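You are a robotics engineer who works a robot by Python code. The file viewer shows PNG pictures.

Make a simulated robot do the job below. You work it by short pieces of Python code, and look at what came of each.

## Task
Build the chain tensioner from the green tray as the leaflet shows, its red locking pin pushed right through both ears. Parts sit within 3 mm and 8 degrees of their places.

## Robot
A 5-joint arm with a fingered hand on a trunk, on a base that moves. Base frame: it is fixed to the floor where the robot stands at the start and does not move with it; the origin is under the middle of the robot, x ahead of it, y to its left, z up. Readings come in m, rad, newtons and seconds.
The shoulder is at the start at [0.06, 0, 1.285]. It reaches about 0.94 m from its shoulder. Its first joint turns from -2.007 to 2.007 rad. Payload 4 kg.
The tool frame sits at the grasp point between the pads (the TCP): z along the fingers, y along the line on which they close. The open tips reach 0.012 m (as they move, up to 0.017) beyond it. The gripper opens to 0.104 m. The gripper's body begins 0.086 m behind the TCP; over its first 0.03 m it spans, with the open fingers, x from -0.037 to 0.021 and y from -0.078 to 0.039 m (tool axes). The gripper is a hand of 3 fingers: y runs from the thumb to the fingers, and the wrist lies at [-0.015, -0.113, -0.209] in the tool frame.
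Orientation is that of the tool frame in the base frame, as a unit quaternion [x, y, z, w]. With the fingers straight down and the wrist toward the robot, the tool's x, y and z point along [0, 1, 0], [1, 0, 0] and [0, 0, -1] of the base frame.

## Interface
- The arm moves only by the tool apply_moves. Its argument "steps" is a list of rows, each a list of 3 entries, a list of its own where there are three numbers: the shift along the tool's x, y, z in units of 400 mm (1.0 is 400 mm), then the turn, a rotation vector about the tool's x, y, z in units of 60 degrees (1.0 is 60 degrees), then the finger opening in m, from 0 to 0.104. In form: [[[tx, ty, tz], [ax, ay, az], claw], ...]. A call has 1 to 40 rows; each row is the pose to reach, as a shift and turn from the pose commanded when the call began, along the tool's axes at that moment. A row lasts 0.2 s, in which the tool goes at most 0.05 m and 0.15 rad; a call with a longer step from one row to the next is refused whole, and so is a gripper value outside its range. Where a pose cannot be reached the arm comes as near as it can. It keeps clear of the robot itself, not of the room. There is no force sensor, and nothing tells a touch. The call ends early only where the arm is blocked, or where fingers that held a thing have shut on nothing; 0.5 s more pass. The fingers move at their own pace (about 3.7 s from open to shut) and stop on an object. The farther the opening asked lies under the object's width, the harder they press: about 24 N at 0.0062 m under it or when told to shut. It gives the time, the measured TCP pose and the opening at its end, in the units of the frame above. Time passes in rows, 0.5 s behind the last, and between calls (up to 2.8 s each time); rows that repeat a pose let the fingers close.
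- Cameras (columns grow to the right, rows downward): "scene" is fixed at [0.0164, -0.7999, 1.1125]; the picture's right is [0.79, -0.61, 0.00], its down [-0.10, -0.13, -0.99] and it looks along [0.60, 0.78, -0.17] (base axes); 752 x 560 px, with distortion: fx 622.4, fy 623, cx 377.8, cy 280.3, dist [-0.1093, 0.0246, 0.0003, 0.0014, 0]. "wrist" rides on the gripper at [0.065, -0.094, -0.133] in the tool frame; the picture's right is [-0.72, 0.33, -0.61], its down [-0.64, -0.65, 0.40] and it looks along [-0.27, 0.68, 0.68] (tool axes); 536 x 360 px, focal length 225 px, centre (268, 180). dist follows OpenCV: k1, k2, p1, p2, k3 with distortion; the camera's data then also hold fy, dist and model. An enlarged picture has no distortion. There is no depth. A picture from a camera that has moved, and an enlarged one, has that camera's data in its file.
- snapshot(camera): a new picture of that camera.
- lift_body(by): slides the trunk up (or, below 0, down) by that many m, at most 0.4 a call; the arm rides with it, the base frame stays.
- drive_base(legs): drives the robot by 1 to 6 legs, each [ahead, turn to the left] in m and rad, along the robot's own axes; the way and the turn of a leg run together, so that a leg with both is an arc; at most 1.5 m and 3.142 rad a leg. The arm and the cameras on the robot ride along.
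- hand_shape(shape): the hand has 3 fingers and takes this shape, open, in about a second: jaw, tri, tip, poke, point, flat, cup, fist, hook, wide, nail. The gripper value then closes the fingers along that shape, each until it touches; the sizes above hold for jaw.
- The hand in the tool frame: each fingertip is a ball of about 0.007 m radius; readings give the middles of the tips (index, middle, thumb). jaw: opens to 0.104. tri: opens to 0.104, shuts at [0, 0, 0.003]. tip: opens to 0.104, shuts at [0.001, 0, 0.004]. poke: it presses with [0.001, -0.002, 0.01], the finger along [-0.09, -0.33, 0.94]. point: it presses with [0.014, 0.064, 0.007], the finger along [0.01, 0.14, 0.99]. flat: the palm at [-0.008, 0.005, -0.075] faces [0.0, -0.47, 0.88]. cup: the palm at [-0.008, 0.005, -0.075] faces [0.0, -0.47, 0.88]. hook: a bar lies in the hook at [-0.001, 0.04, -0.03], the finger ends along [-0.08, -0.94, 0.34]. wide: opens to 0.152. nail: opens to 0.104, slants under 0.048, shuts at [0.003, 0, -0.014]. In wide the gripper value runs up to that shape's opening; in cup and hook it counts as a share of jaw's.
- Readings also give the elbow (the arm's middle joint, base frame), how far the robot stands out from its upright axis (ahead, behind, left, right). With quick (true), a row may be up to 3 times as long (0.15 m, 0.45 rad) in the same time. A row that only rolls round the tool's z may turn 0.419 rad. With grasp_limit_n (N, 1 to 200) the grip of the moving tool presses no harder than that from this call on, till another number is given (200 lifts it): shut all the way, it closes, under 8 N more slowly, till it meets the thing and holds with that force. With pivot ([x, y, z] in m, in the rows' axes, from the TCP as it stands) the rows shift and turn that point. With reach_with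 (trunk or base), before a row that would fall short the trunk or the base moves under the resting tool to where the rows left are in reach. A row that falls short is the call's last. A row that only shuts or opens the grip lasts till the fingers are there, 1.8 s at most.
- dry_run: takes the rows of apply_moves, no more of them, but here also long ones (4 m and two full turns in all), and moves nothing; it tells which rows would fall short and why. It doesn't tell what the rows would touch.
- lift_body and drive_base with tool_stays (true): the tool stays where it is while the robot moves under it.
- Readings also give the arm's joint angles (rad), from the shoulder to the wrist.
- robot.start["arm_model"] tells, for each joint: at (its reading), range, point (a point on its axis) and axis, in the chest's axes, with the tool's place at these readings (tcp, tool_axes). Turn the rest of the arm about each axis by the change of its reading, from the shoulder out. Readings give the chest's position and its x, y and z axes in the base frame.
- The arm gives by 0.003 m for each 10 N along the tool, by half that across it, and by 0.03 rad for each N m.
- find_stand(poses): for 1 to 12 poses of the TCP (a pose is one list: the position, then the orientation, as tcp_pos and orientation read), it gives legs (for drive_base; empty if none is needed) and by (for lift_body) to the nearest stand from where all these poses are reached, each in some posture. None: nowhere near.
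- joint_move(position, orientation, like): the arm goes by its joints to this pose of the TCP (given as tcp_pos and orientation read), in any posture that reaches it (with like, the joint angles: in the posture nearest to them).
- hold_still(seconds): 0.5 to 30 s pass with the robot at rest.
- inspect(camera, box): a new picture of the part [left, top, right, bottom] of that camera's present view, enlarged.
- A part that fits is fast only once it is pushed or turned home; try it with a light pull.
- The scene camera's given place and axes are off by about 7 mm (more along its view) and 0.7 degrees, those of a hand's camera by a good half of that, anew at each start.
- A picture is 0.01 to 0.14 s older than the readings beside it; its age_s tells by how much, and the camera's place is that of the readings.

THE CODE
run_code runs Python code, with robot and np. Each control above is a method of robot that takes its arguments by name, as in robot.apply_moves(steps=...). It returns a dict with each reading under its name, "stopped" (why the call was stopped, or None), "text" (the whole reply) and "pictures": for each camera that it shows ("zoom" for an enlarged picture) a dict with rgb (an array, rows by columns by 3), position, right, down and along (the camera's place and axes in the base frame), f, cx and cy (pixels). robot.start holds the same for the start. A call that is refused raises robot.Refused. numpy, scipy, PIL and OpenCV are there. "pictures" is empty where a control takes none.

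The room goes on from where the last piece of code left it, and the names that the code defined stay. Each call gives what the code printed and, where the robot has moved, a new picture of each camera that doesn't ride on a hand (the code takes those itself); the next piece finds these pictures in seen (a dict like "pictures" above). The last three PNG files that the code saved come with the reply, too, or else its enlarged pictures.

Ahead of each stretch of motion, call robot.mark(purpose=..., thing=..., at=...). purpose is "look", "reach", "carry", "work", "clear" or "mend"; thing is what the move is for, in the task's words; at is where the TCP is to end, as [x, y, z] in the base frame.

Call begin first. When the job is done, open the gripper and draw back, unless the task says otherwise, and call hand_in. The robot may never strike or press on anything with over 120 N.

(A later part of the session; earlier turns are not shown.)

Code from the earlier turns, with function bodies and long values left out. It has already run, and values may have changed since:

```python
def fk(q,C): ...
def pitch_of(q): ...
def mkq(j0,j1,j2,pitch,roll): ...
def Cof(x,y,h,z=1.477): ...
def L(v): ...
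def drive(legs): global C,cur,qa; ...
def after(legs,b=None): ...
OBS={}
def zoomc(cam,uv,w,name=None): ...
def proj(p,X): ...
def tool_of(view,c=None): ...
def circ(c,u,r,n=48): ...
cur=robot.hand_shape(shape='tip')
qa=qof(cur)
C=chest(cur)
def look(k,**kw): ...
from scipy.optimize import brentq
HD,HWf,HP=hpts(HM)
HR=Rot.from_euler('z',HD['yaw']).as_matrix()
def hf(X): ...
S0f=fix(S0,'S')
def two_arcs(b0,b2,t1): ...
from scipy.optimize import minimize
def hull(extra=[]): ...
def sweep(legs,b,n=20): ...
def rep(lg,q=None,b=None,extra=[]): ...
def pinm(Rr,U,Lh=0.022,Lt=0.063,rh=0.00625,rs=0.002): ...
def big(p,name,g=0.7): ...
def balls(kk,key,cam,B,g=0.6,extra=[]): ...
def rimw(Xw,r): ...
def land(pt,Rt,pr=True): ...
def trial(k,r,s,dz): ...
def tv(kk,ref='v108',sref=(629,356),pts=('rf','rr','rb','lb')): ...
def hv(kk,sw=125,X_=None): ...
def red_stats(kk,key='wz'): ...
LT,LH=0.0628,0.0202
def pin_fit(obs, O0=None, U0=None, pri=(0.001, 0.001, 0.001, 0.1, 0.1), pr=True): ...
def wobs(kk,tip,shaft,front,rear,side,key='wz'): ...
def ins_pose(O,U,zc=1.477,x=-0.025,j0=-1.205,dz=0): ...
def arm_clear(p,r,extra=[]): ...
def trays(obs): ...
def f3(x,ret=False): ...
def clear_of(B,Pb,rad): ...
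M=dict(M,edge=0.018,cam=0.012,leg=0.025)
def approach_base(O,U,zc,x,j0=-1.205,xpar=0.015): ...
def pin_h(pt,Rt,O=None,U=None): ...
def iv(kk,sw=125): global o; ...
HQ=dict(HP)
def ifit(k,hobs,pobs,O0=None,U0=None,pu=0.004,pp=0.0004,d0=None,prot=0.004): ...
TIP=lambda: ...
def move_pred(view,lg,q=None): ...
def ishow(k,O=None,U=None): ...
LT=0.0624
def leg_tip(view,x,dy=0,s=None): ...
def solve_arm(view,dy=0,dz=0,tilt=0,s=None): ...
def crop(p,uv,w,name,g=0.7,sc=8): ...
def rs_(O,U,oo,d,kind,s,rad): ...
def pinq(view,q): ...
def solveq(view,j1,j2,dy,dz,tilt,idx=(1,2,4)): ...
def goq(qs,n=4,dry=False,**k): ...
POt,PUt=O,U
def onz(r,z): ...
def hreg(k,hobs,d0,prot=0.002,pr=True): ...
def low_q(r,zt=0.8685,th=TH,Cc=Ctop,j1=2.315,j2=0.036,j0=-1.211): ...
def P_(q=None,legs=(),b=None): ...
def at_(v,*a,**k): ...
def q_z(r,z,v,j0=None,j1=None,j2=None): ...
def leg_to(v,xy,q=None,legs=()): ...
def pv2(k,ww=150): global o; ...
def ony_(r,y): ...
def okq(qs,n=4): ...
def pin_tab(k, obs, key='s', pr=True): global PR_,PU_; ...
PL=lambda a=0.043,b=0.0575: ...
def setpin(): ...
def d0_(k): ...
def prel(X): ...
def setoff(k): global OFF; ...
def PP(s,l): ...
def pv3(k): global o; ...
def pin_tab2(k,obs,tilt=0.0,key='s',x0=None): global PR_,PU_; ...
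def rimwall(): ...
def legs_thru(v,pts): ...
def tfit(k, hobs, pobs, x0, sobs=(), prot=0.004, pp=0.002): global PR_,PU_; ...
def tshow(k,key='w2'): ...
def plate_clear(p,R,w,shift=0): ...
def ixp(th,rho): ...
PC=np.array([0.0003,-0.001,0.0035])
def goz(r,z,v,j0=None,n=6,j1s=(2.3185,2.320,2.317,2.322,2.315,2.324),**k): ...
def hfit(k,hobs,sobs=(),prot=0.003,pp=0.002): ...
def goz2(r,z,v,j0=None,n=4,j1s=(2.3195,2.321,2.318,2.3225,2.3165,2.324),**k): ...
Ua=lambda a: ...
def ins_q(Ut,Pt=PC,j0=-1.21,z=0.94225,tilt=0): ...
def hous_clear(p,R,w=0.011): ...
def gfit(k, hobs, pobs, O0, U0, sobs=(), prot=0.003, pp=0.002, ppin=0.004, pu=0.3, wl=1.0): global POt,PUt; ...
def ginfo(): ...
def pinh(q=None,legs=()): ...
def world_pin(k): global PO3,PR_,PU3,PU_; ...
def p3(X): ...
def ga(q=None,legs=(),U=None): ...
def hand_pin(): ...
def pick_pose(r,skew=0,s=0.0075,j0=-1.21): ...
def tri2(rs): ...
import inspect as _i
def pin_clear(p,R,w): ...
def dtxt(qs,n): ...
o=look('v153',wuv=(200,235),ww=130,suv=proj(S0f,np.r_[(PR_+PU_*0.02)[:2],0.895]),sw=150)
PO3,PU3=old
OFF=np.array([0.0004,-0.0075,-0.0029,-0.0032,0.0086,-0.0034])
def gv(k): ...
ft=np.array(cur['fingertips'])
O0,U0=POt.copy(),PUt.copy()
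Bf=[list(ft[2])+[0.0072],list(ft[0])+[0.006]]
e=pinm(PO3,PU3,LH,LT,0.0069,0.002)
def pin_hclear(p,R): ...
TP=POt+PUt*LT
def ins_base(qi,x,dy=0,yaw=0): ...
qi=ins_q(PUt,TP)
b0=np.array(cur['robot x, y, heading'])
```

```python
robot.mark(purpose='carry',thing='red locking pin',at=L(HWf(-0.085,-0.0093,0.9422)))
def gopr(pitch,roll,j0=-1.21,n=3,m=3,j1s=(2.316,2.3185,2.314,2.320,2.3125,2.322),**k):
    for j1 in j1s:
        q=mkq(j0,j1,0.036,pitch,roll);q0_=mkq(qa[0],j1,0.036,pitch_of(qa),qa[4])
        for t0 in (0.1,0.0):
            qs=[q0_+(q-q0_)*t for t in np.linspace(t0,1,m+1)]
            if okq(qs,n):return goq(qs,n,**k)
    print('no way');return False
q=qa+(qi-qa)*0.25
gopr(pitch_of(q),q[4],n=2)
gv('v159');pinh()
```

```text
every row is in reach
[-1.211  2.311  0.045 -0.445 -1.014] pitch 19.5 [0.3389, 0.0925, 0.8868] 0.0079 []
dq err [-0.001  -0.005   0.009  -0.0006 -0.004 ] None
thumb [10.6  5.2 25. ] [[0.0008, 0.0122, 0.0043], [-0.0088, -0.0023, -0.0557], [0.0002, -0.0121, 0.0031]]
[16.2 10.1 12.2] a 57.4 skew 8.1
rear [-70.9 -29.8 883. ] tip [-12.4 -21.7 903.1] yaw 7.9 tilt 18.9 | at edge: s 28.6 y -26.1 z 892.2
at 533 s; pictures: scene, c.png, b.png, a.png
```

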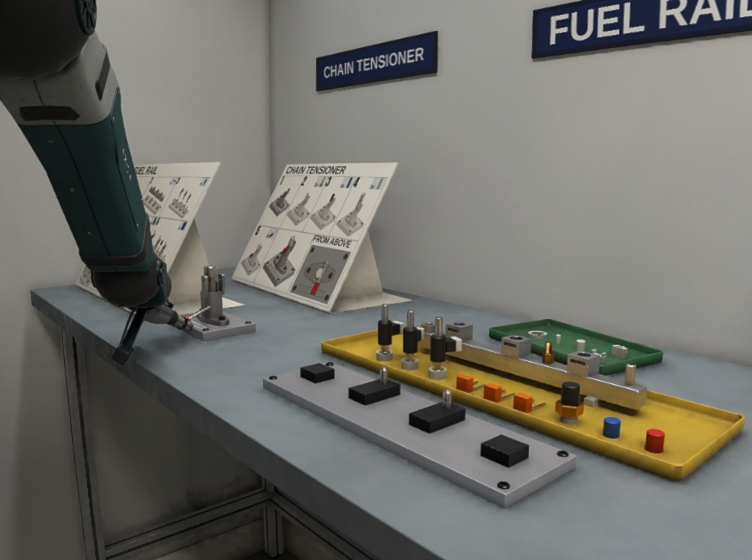

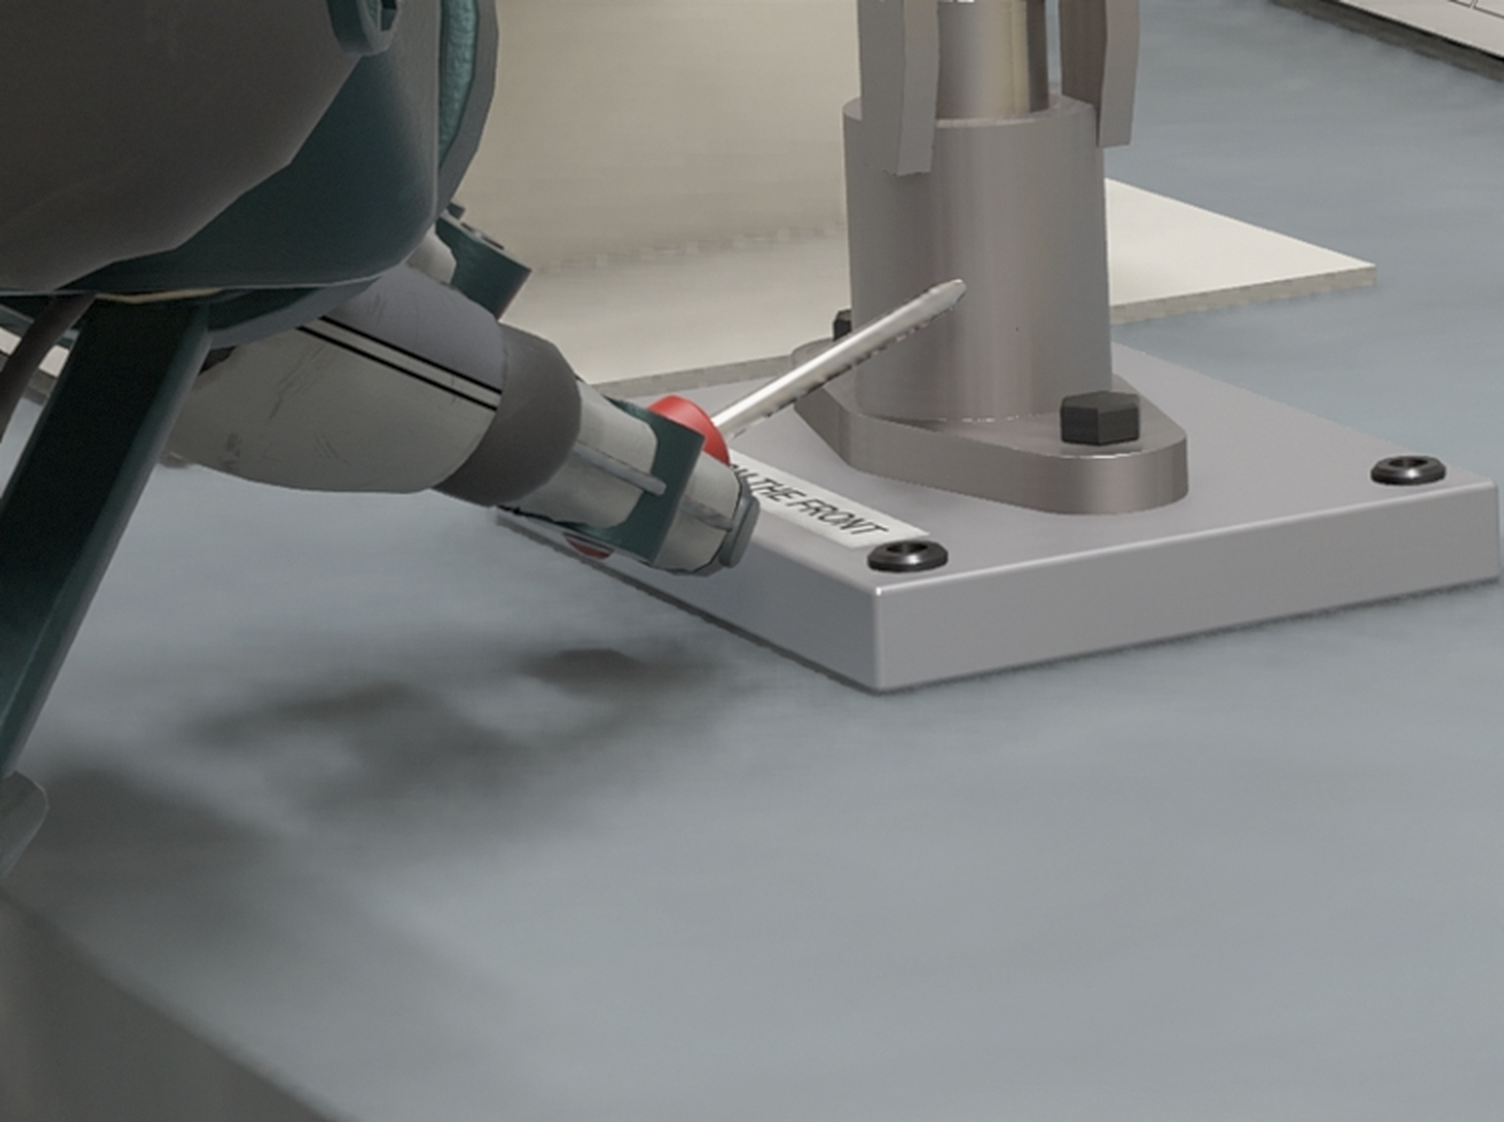

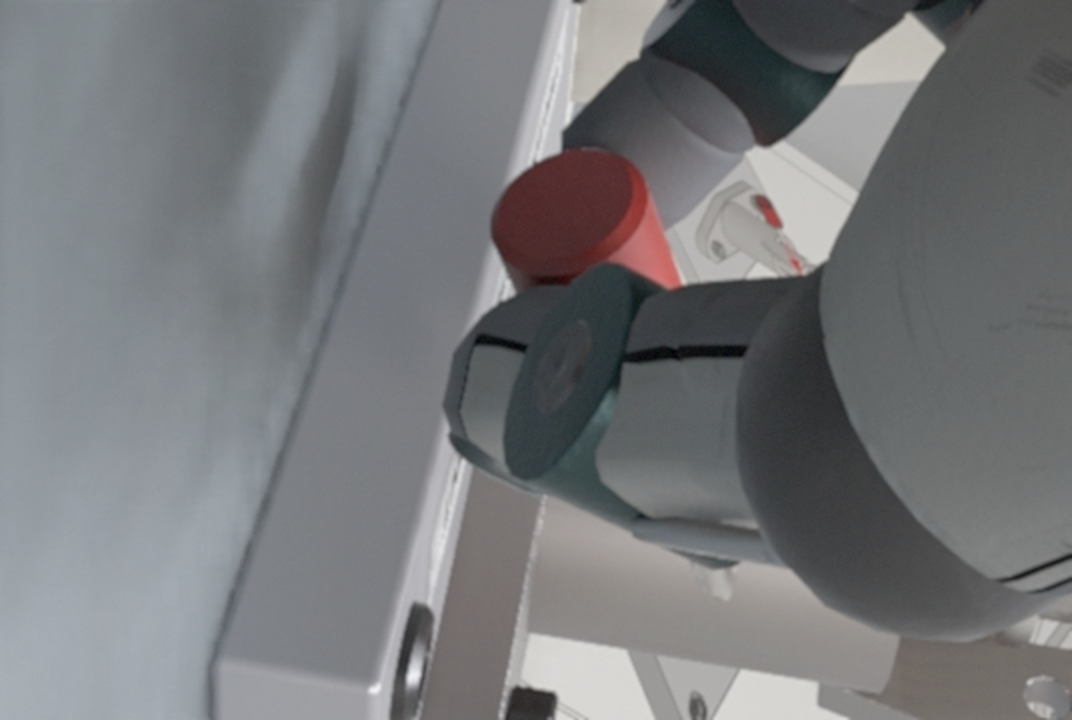

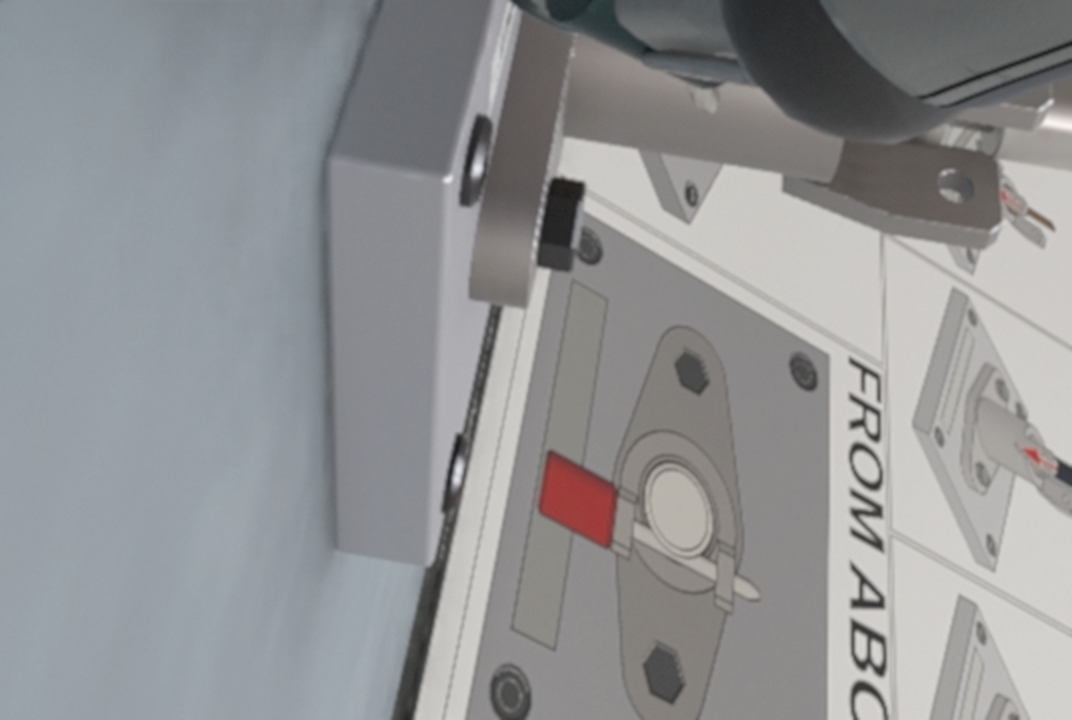

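```python
b0=np.array(cur['robot x, y, heading']);qi=ins_q(PUt,TP,-1.2);bt=ins_base(qi,-0.036)
ex=[list(POt+PUt*s)+[0.003] for s in (0.03,0.045,LT)];H=hull(ex)
def Pb_(q):p,R=fk(q,Cof(0,0,0,C[0][2]));return p+H[:,:3]@R.T
Pl,Ph=Pb_(qa),Pb_(qi)
def ev(x,show=False):
    l1=list(x[:2]);b1=after([l1],b0);l23=two_arcs(b1,bt,x[2])
    B1,B2=sweep([l1],b0,10),sweep(l23,b1,10)
    m1,P1=clear_of(B1[2:],Pl,H[:,3]);m2,P2=clear_of(B2,Ph,H[:,3])
    X=np.array([hf(at_(PC,qa,b=b)) for b in B1]+[hf(at_(PC,qi,b=b)) for b in B2]);ln=np.linalg.norm(np.diff(X[:,:2],axis=0),axis=1).sum()
    pc=[pin_hclear(*P_(qa,b=b)) for b in B1[:4]]+[pin_hclear(*P_(qi,b=b))-8 for b in B2[-10:]]
    mg=dict(M,inj=0.04,housing=0.0)
    pen=sum(max(0,mg[k]-min(m1[k],m2[k])) for k in mg)+max(0,-0.125-X[:,0].min())+max(0,5-min(pc))*1e-3
    if show:print(np.round([l1]+l23,4).tolist(),'len %.2f'%ln,pc,{k:round(float(min(m1[k],m2[k])),3) for k in mg});print((X[::3,:2]*1e3).round(0).tolist());return l1,l23
    return ln+0.4*(abs(l1[0])+abs(l23[0][0])+abs(l23[1][0]))+60*pen
for x0 in ([-0.19,-0.3,0.1],[-0.1,-0.1,-0.2]):
    s=minimize(ev,x0,method='Nelder-Mead',options=dict(maxfev=250));print(s.fun);ev(s.x,True)
```

```text
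0.7740187915461654
[[-0.1539, -0.4121], [0.1718, 0.0712], [0.0241, 0.4259]] len 0.63 [6.1, 23.0, 43.7, 64.5, 232.1, 198.4, 164.9, 131.9, 100.2, 71.3, 48.2, 25.200000000000003, 5.0, 9.100000000000001] {'leafFR': 0.133, 'leafCT': 0.185, 'inj': 0.04, 'rail': 0.059, 'housing': 0.016, 'wall': 0.3, 'cam': 0.36, 'right': 0.271, 'lwall': 0.36, 'edge': 0.325, 'basewall': 0.693, 'leafCP': 0.36, 'leg': 0.118}
[[-62.0, -31.0], [-36.0, -86.0], [-18.0, -143.0], [-8.0, -203.0], [26.0, -191.0], [65.0, -207.0], [104.0, -222.0], [99.0, -199.0], [37.0, -120.0], [-36.0, -51.0]]
1.0535377408828748
[[-0.0393, -0.3946], [0.1577, 0.1683], [-0.0783, 0.3113]] len 0.66 [6.1, 25.4, 48.9, 71.8, 223.4, 189.0, 154.7, 120.9, 88.1, 57.5, 34.2, 16.2, 0.3000000000000007, 9.100000000000001] {'leafFR': 0.133, 'leafCT': 0.148, 'inj': 0.04, 'rail': 0.043, 'housing': 0.012, 'wall': 0.253, 'cam': 0.36, 'right': 0.292, 'lwall': 0.36, 'edge': 0.243, 'basewall': 0.738, 'leafCP': 0.36, 'leg': 0.059}
[[-62.0, -31.0], [-2.0, -93.0], [49.0, -162.0], [90.0, -237.0], [113.0, -208.0], [135.0, -200.0], [156.0, -190.0], [137.0, -163.0], [57.0, -98.0], [-29.0, -42.0]]
at 533 s; pictures: none, as the robot has not moved
```

```python
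bt=ins_base(qi,-0.062,yaw=-1.0)
src=_i.getsource(ev).replace('-8 for b in B2[-10:]','-20 for b in B2[-10:]').replace('inj=0.04','inj=0.05');exec(src)
for x0 in ([-0.19,-0.3,0.1],[-0.16,-0.4,0.07]):
    s=minimize(ev,x0,method='Nelder-Mead',options=dict(maxfev=250));print(s.fun);l1,l23=ev(s.x,True)
```

```text
0.8282152984380626
[[-0.2729, -0.3925], [0.2207, 0.0482], [0.057, 0.4119]] len 0.61 [6.1, 22.4, 38.5, 54.1, 181.2, 152.9, 125.69999999999999, 100.3, 77.0, 53.5, 34.2, 14.600000000000001, 5.0, 23.1] {'leafFR': 0.139, 'leafCT': 0.22, 'inj': 0.07, 'rail': 0.099, 'housing': 0.027, 'wall': 0.36, 'cam': 0.36, 'right': 0.284, 'lwall': 0.36, 'edge': 0.393, 'basewall': 0.65, 'leafCP': 0.36, 'leg': 0.158}
[[-62.0, -31.0], [-78.0, -72.0], [-99.0, -110.0], [-125.0, -146.0], [-80.0, -143.0], [-24.0, -172.0], [32.0, -201.0], [36.0, -185.0], [-13.0, -113.0], [-72.0, -48.0]]
0.822274214209736
[[-0.295, -0.4416], [0.2591, 0.1419], [0.0405, 0.3673]] len 0.58 [6.1, 24.3, 42.7, 60.5, 158.7, 133.1, 108.80000000000001, 86.4, 65.4, 45.099999999999994, 28.1, 10.399999999999999, 5.0, 23.1] {'leafFR': 0.139, 'leafCT': 0.215, 'inj': 0.093, 'rail': 0.112, 'housing': 0.026, 'wall': 0.36, 'cam': 0.36, 'right': 0.297, 'lwall': 0.36, 'edge': 0.384, 'basewall': 0.633, 'leafCP': 0.36, 'leg': 0.158}
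[[-62.0, -31.0], [-76.0, -78.0], [-97.0, -122.0], [-125.0, -163.0], [-80.0, -153.0], [-26.0, -170.0], [28.0, -184.0], [32.0, -166.0], [-18.0, -102.0], [-74.0, -44.0]]
at 533 s; pictures: none, as the robot has not moved
```

```python
drive([l1]);pinh()
qi=ins_q(PUt,TP,-1.205)
gopr(pitch_of(qi),qi[4],j0=-1.205,n=3,m=5)
pinh()
def pw(k):
    global o
    o=look(k,wuv=(255,235),ww=120,suv=proj(S0f,at_(POt+PUt*0.03)),sw=125);o['w3']=o['wz'];big(o['w3'],'b.png',0.6);big(o['s'],'c.png',0.7)
pw('v160')
```

```text
drive [-0.3559, -0.4169, -0.579] [-1.211  2.311  0.045 -0.443 -1.012] [0.2882, -0.0461, 0.8857] [] dt 2.1
rear [-133.3 -159.6  882.5] tip [ -76.9 -177.5  902.3] yaw -17.6 tilt 18.5 | at edge: s 98.8 y -187.9 z 913.8
every row is in reach
[-1.206  2.311  0.044 -0.703 -0.496] pitch 4.7 [0.2968, -0.0218, 0.9384] 0.0078 ["out of reach, approached as far as the arm can: row 17 (row 17: the arm would meet the robot's body; short by 0.003 m and 0.035 rad)"]
dq err [-0.001  -0.005   0.008   0.0247 -0.0559] None
rear [-123.4 -134.4  937.1] tip [ -69.2 -165.3  939.4] yaw -29.8 tilt 2.1 | at edge: s 91.5 y -179.8 z 940.5
at 539 s; pictures: scene, a.png, b.png, c.png
```

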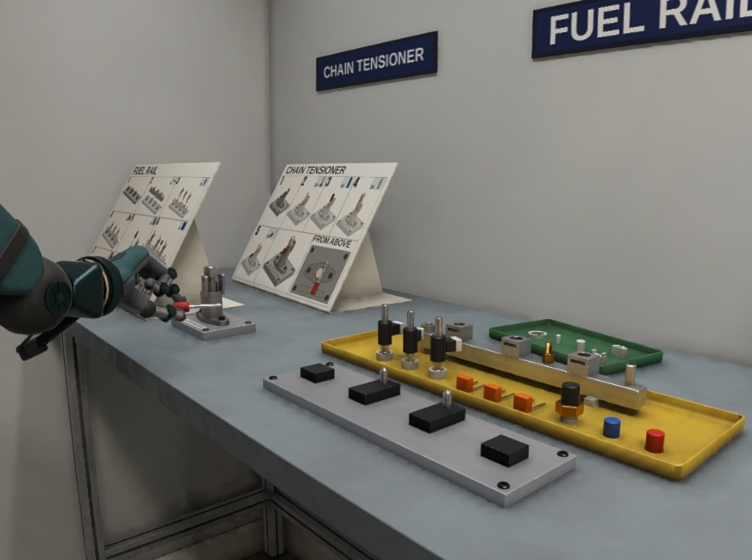

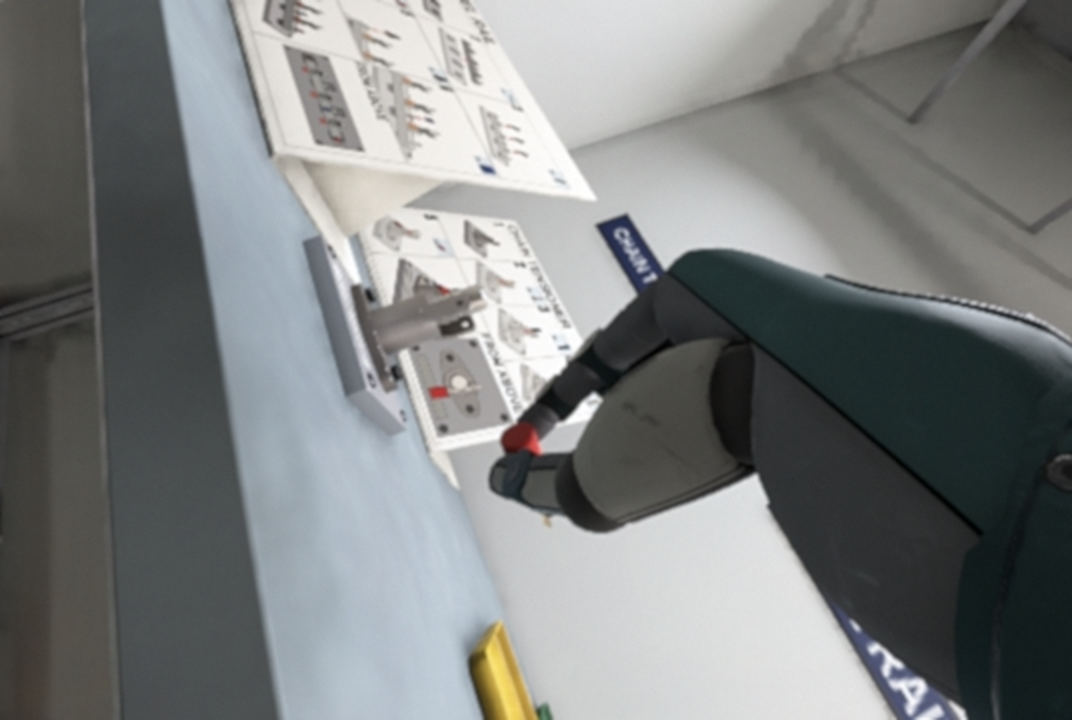

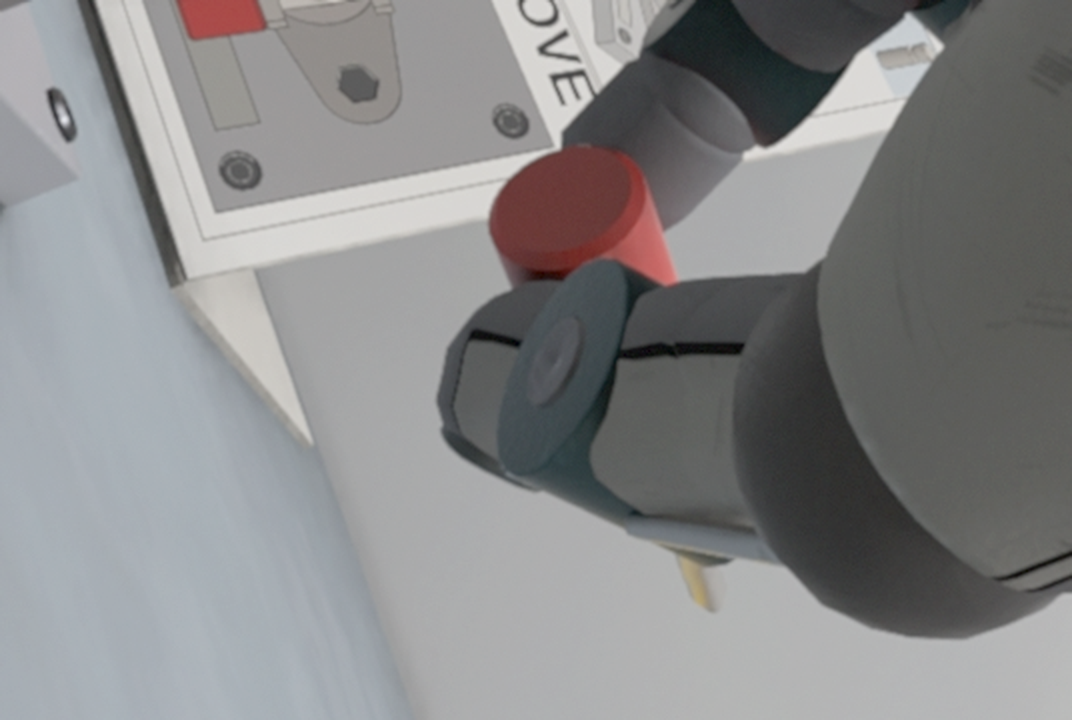

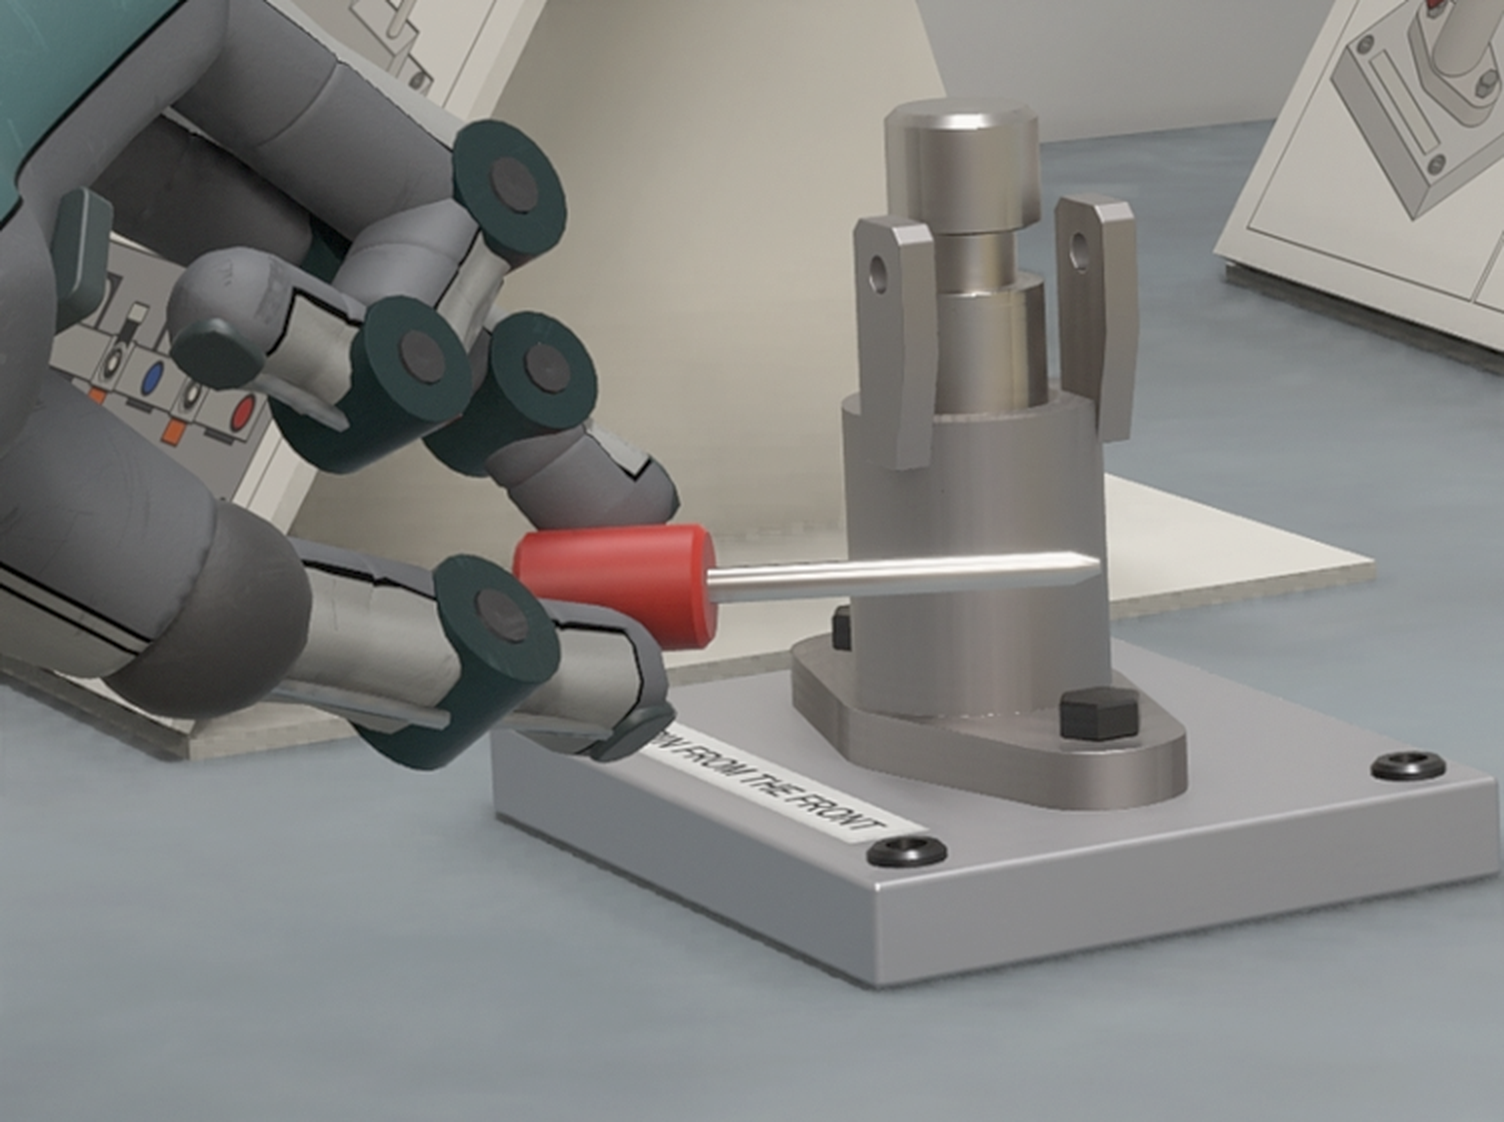

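```python
o['w2']=zoomc('wrist',(200,168),170);big(o['w2'],'a.png',0.7)
```

```text
at 539 s; pictures: a.png
```

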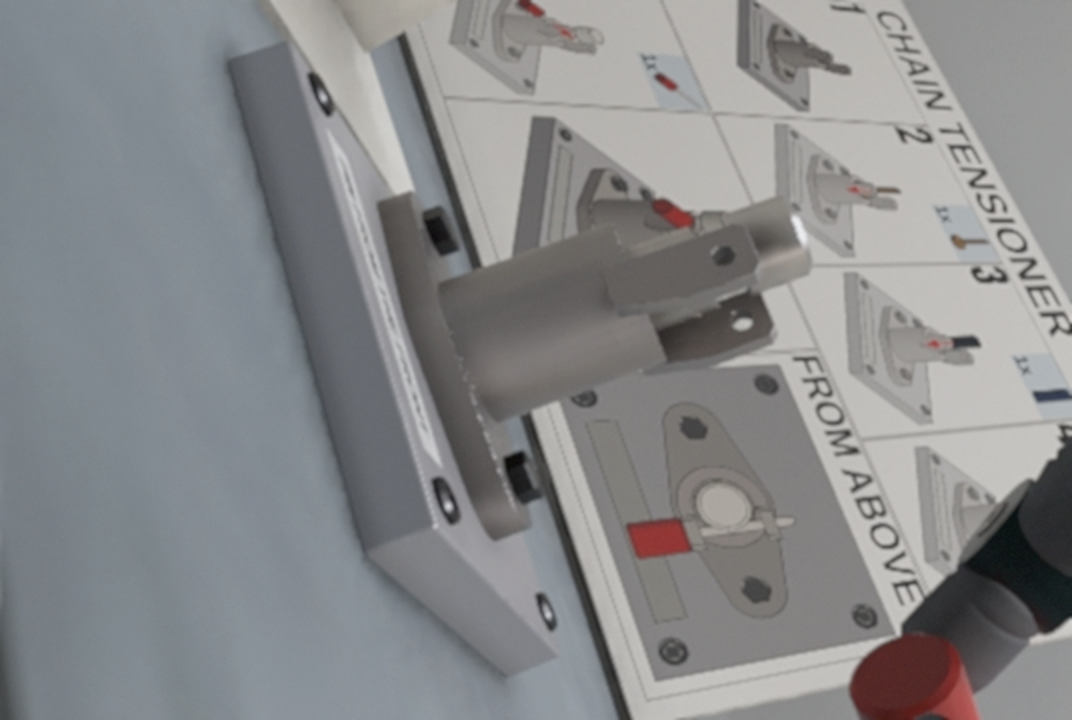

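```python
def resync():OFF[:3]+=(np.array(cur['tcp_pos'])+[0.0007,-0.0033,-0.0015])-P_()[0]
resync();O0,U0=POt.copy(),PUt.copy()
gfit('v160',[('FRb','w2',367,553),('FRt','w2',435,526),('FLb','w2',229,62),('FLt','w2',288,41),('RRb','w2',505,677),('RRt','w2',556,654),('h1','w2',721,254),('h2','w2',738,320)],
 [('w3',562,199,'c',0,0),('w3',713,605,'c',LT,0),('s',519,590,'c',0,0),('s',708,585,'c',LH,0),('s',1099,567,'c',LT,0)],O0,U0,pp=0.003,prot=0.005,ppin=0.0007,pu=0.03)
pinh();TP=POt+PUt*LT
qi=ins_q(PUt,TP,-1.205);print(qa,qi)
bt=ins_base(qi,-0.062,yaw=-1.0);b1=np.array(cur['robot x, y, heading']);print(b1,bt,ins_base(qi,0.0253))
ex=[list(POt+PUt*s)+[0.003] for s in (0.03,0.045,LT)]
for t1 in (0.0,0.1,0.15,0.2,0.25):
    lg=two_arcs(b1,bt,t1);rep(lg,qa,None,ex);print('   ',min(pin_hclear(*P_(qa,b=b)) for b in sweep(lg,b1,20)))
```

```text
dd [-0.0026 -0.0001 -0.0004 -0.004  -0.0095 -0.0077] res [ 0.4 -1.1 -0.7 -0.2  0.1 -0.6  1.1 -1.   0.2  0.3 -0.1  0.9  0.2 -0.7 -0.7 -0.2  0.3 -0.5  0.1 -0.2  0.9 -0.6  0.9 -0.4 -0.1  0.5 -0.1 -0.  -0.   0.   0.5
 -0.2 -0.2  0.  -0.   0.  -0.   0.1  0.2]
OFF [ 0.0038 -0.0032 -0.0029  0.0044 -0.0012 -0.0008] vs reading [-0.0019 -0.0034 -0.0019]
U [-0.811 -0.029  0.585] a 54.1 skew -1.4 pinch s 8.6 off-centre 1.4 tips apart 24.2 n [-0.59  0.03 -0.81] axis pt [-0.0001  0.0017  0.0029]
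rear [-120.8 -137.   935.8] tip [ -67.3 -169.2  936.9] yaw -31.0 tilt 1.1 | at edge: s 89.6 y -183.2 z 937.5
[-1.206  2.311  0.044 -0.703 -0.496] [-1.205   2.3185  0.036  -0.7363 -0.4578]
[-0.3558 -0.417  -0.579 ] [-0.0781 -0.5579 -0.0511] [ 0.0208 -0.5592 -0.0336]
[[0.1836, 0.0], [0.132, 0.5279]] {'leafFR': 0.136, 'leafCT': 0.234, 'inj': 0.032, 'rail': 0.106, 'housing': 0.028, 'wall': 0.36, 'cam': 0.36, 'right': 0.268, 'lwall': 0.36, 'leafCP': 0.36, 'edge': 0.389, 'basewall': 0.631, 'leg': 0.147} base box [-0.36 -0.56 -0.58] [-0.08 -0.42 -0.05]
    27.2
[[0.2424, 0.1], [0.0716, 0.4279]] {'leafFR': 0.136, 'leafCT': 0.22, 'inj': 0.07, 'rail': 0.101, 'housing': 0.026, 'wall': 0.36, 'cam': 0.36, 'right': 0.287, 'lwall': 0.36, 'leafCP': 0.36, 'edge': 0.389, 'basewall': 0.631, 'leg': 0.147} base box [-0.36 -0.56 -0.58] [-0.08 -0.42 -0.05]
    25.1
[[0.2717, 0.15], [0.0415, 0.3779]] {'leafFR': 0.136, 'leafCT': 0.21, 'inj': 0.093, 'rail': 0.107, 'housing': 0.024, 'wall': 0.36, 'cam': 0.36, 'right': 0.298, 'lwall': 0.36, 'leafCP': 0.36, 'edge': 0.376, 'basewall': 0.631, 'leg': 0.147} base box [-0.36 -0.56 -0.58] [-0.08 -0.42 -0.05]
    22.8
[[0.3009, 0.2], [0.0114, 0.3279]] {'leafFR': 0.136, 'leafCT': 0.199, 'inj': 0.116, 'rail': 0.118, 'housing': 0.021, 'wall': 0.359, 'cam': 0.36, 'right': 0.311, 'lwall': 0.36, 'leafCP': 0.36, 'edge': 0.354, 'basewall': 0.631, 'leg': 0.147} base box [-0.36 -0.56 -0.58] [-0.08 -0.42 -0.05]
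    20.3
[[0.3301, 0.25], [-0.0185, 0.2779]] {'leafFR': 0.136, 'leafCT': 0.184, 'inj': 0.127, 'rail': 0.134, 'housing': 0.019, 'wall': 0.354, 'cam': 0.36, 'right': 0.324, 'lwall': 0.36, 'leafCP': 0.36, 'edge': 0.333, 'basewall': 0.631, 'leg': 0.145} base box [-0.36 -0.56 -0.58] [-0.06 -0.42 -0.05]
    18.0
at 539 s; pictures: none, as the robot has not moved
```

```python
bt=ins_base(qi,-0.062,yaw=-1.2)
lg=two_arcs(b1,bt,0.1);drive([lg[0]]);resync()
b2=np.array(cur['robot x, y, heading']);bt=ins_base(qi,-0.062,yaw=-1.2);print(b2,after([lg[0]],b1),bt,OFF)
l=leg_to(TP,HWf(-0.062,-0.00925,0),qi);print('one',l);pinh(qi,[l]);print(min(pin_hclear(*P_(qa,b=b)) for b in sweep([l],b2,20)))
for t1 in (0.2,0.3,0.35,0.4):
    lg=two_arcs(b2,bt,t1);print(np.round(lg,4).tolist(),min(pin_hclear(*P_(qa,b=b)) for b in sweep(lg,b2,20)))
```

```text
drive [-0.149, -0.5371, -0.486] [-1.206  2.311  0.044 -0.703 -0.497] [0.4617, -0.0817, 0.9384] [] dt 2.1
[-0.149  -0.5371 -0.486 ] [-0.1496 -0.5375 -0.479 ] [-0.0805 -0.5584 -0.0546] [ 0.0039 -0.0013 -0.0025  0.0044 -0.0012 -0.0008]
one [0.0657 0.4229]
rear [-124.4   -7.4  942.6] tip [-62.   -9.2 942.8] yaw -1.7 tilt 0.1 | at edge: s 80.4 y -9.8 z 942.8
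25.1
[[0.0437, 0.2], [0.0285, 0.2314]] 23.2
[[0.0604, 0.3], [0.0117, 0.1314]] 22.0
[[0.0688, 0.35], [0.0033, 0.0814]] 20.6
[[0.0771, 0.4], [-0.005, 0.0314]] 19.2
at 541 s; pictures: scene
```

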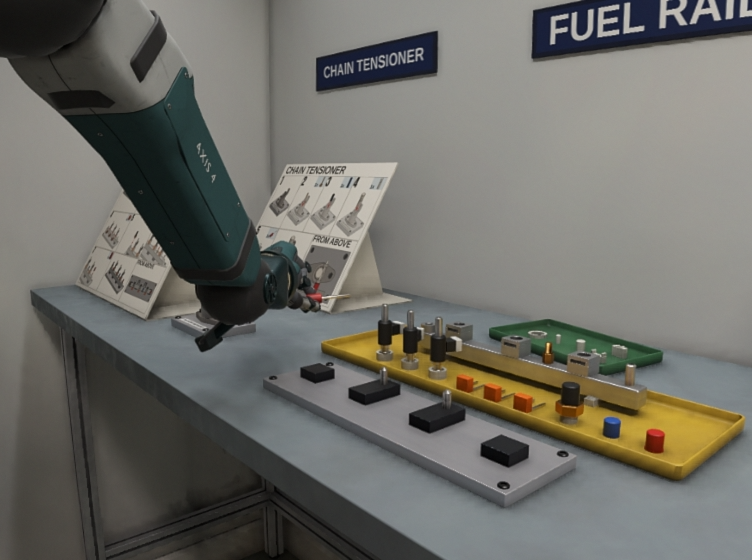

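```python
drive([l]);resync();pinh()
def iv2(k):
    global o
    wp=robot.snapshot(camera='wrist')['pictures']['wrist']
    o=look(k,wuv=(255,235),ww=120,suv=proj(S0f,HWf(-0.03,-0.0093,0.935)),sw=125);o['w3']=o['wz']
    o['w2']=zoomc('wrist',proj(wp,HWf(-0.005,-0.015,0.90)),230);o['w4']=zoomc('wrist',(proj(wp,HWf(-0.005,-0.0093,0.9422))+np.array([275,262]))/2,90)
    big(o['w2'],'a.png',0.6);big(o['w4'],'b.png',0.6);big(o['s'],'c.png',0.6)
iv2('v161');o['s2']=zoomc('scene',proj(S0f,HWf(-0.06,-0.0093,0.935)),125);big(o['s2'],'c.png',0.6)
```

```text
drive [-0.085, -0.5536, -0.065] [-1.208  2.309  0.049 -0.705 -0.497] [0.2852, 0.1097, 0.939] [] dt 2.0
rear [-123.3   -8.1  936.8] tip [-61.   -9.7 938.1] yaw -1.5 tilt 1.2 | at edge: s 79.4 y -10.2 z 938.5
at 543 s; pictures: scene, a.png, b.png, c.png
```

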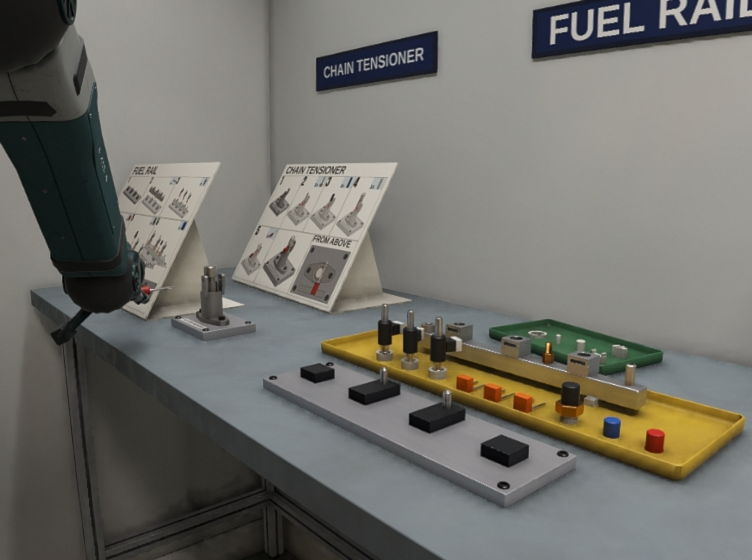

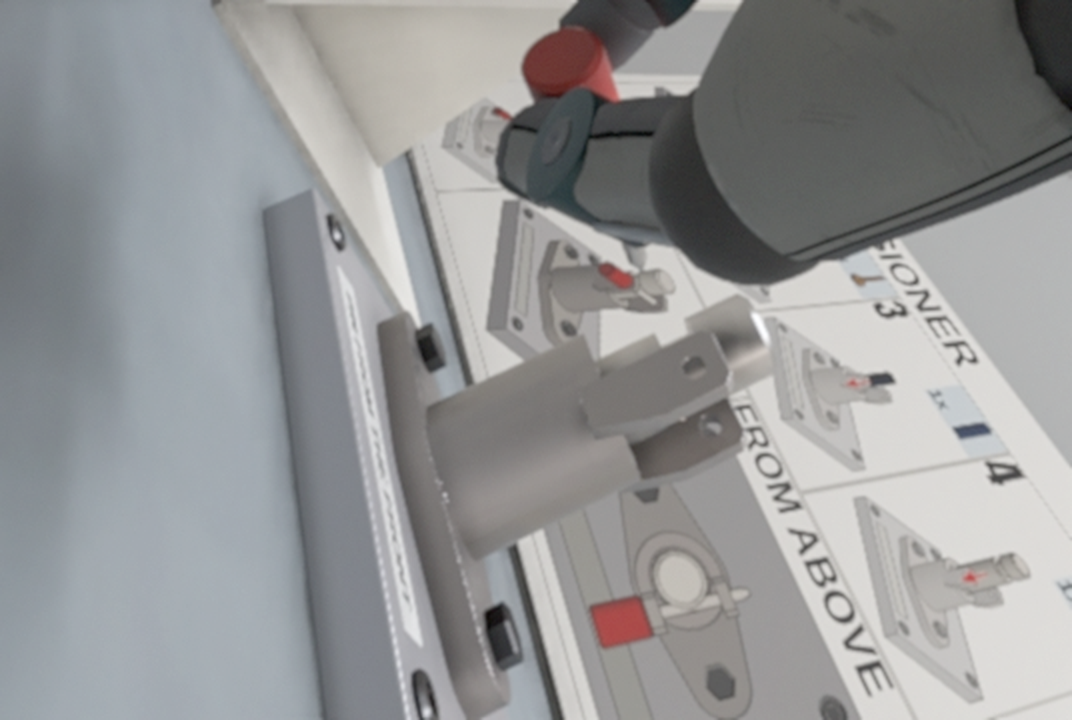

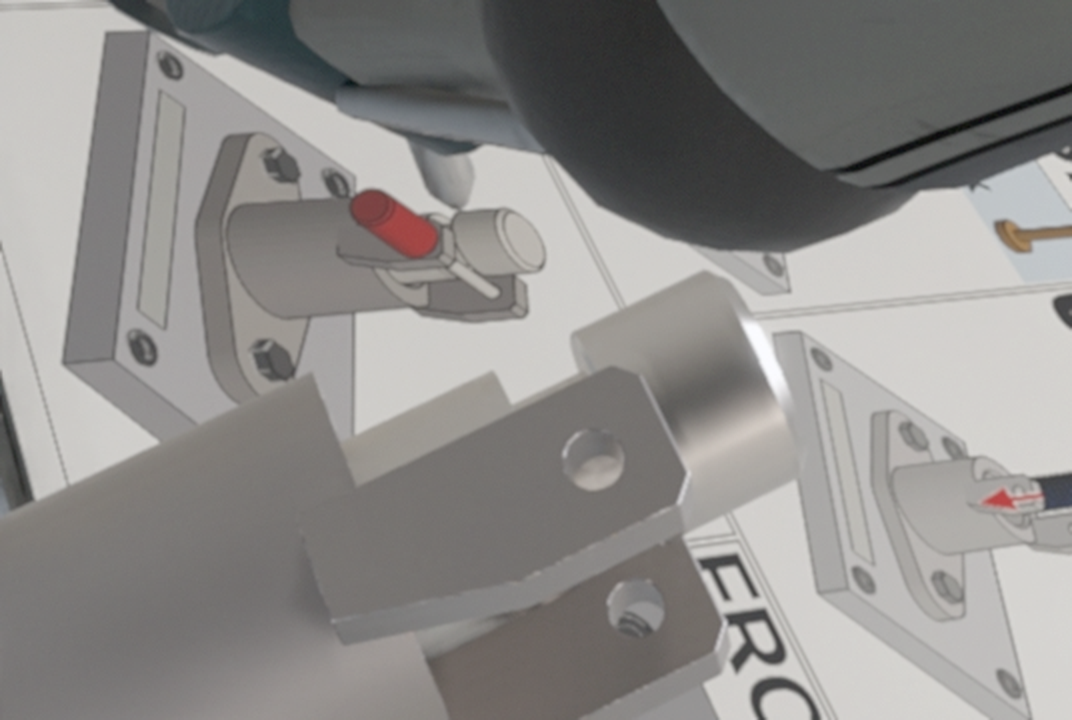

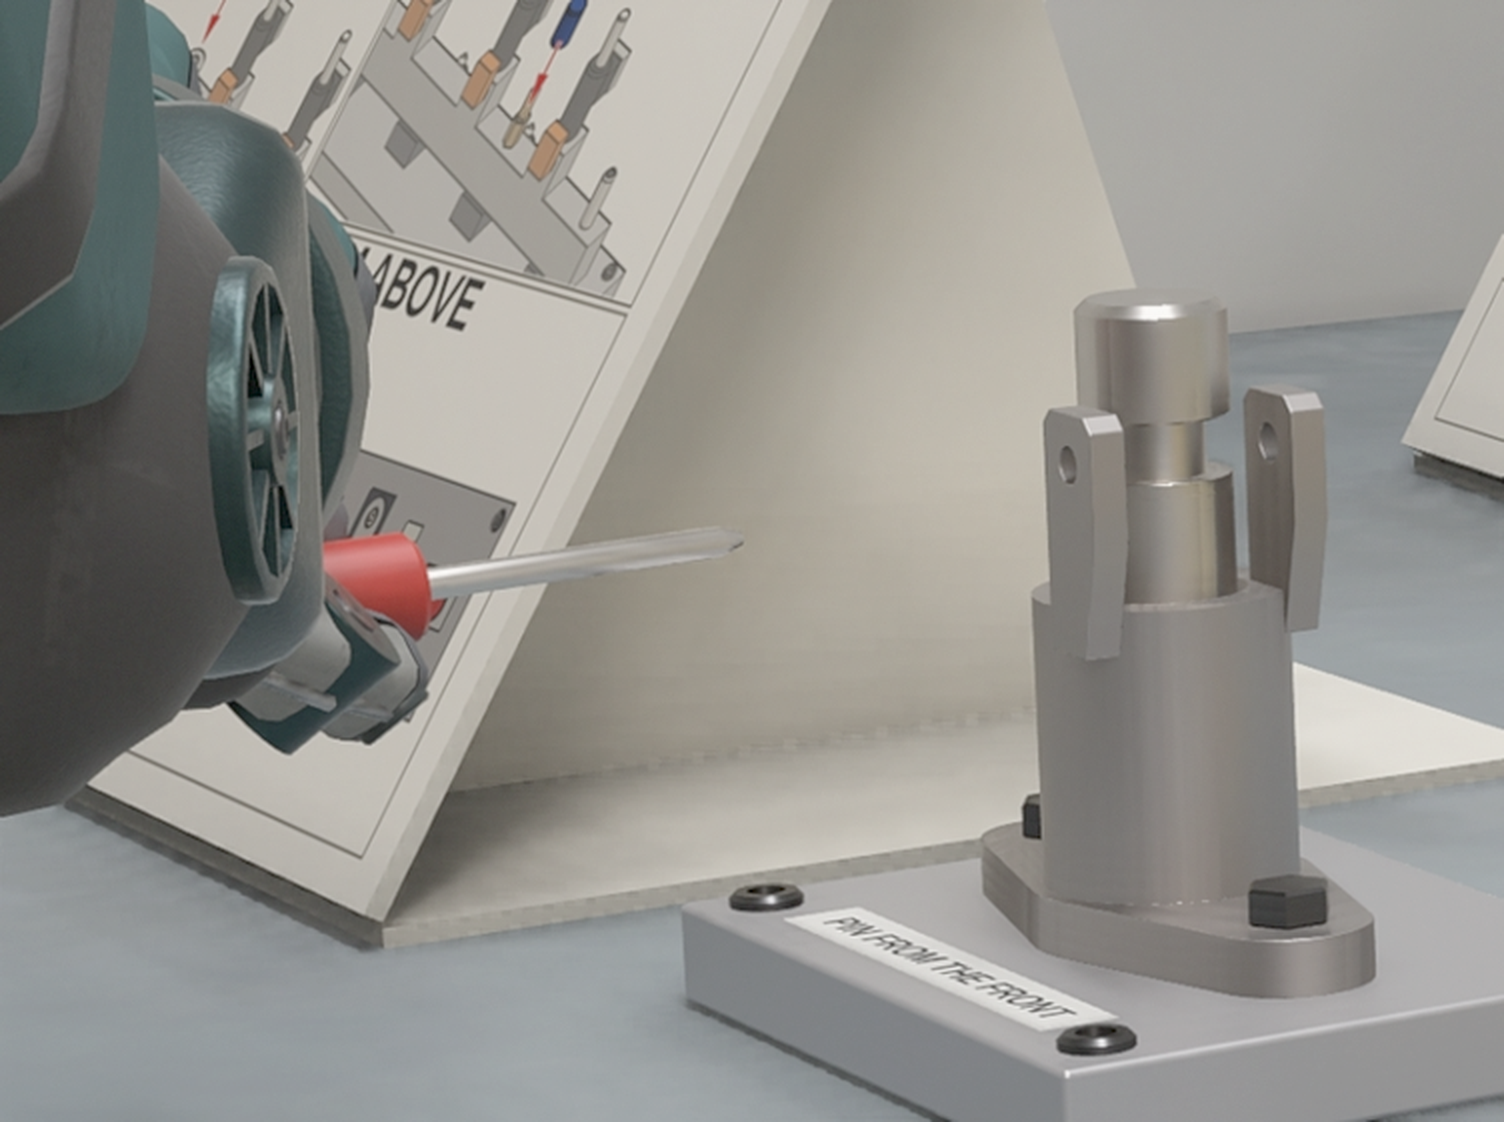

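```python
O0,U0=POt.copy(),PUt.copy()
gfit('v161',[('FLb','w2',263,210),('FLt','w2',313,190),('FR','w2',429,696),('FL','w2',338,230),('h1','w4',593,459),('h2','w4',635,608)],
 [('w3',562,199,'c',0,0),('w4',459,200,'c',LT,0),('s2',744,541,'c',LT,0),('s2',432,584,'s',0.0225,0.0)],O0,U0,pp=0.003,prot=0.005,ppin=0.0007,pu=0.02)
pinh(); TP=POt+PUt*LT
def ishow(k,ks=('s','w4','w3')):
    pt,Rt=tool_of(k);O,U=pt+Rt@POt,Rt@PUt
    e=pinm(O,U,LH,LT,0.0069,0.002)+[circ(HQ[h],HR[:,0],0.0026) for h in ('h1','h2')]+[np.array([O,O+U*0.13])]
    for key,f in zip(ks,('c.png','b.png','a.png')):balls(k,key,key[0],[],extra=e).save(f)
ishow('v161',('s2','w4','w3'))
```

```text
dd [-0.0015  0.     -0.0014 -0.0066 -0.0019 -0.0004] res [ 0.4 -0.3  0.2 -0.4  0.5  0.3  0.3 -0.7  0.2  0.1 -0.2 -0.1 -0.1  0.1 -0.1 -0.   0.  -0.1 -0.2  0.2 -0.   0.  -0.   0.1 -0.1  0.  -0.1  0.4]
OFF [ 0.0017 -0.0025 -0.0027 -0.0022 -0.0031 -0.0012] vs reading [-0.0008 -0.0033 -0.0029]
U [-0.817 -0.019  0.577] a 54.7 skew -0.9 pinch s 8.1 off-centre 1.1 tips apart 24.8 n [-0.58  0.04 -0.82] axis pt [-0.      0.002   0.0031]
rear [-124.3   -7.7  935.3] tip [-62.   -9.2 937.5] yaw -1.4 tilt 2.1 | at edge: s 80.4 y -9.6 z 938.2
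at 543 s; pictures: c.png, b.png, a.png
```

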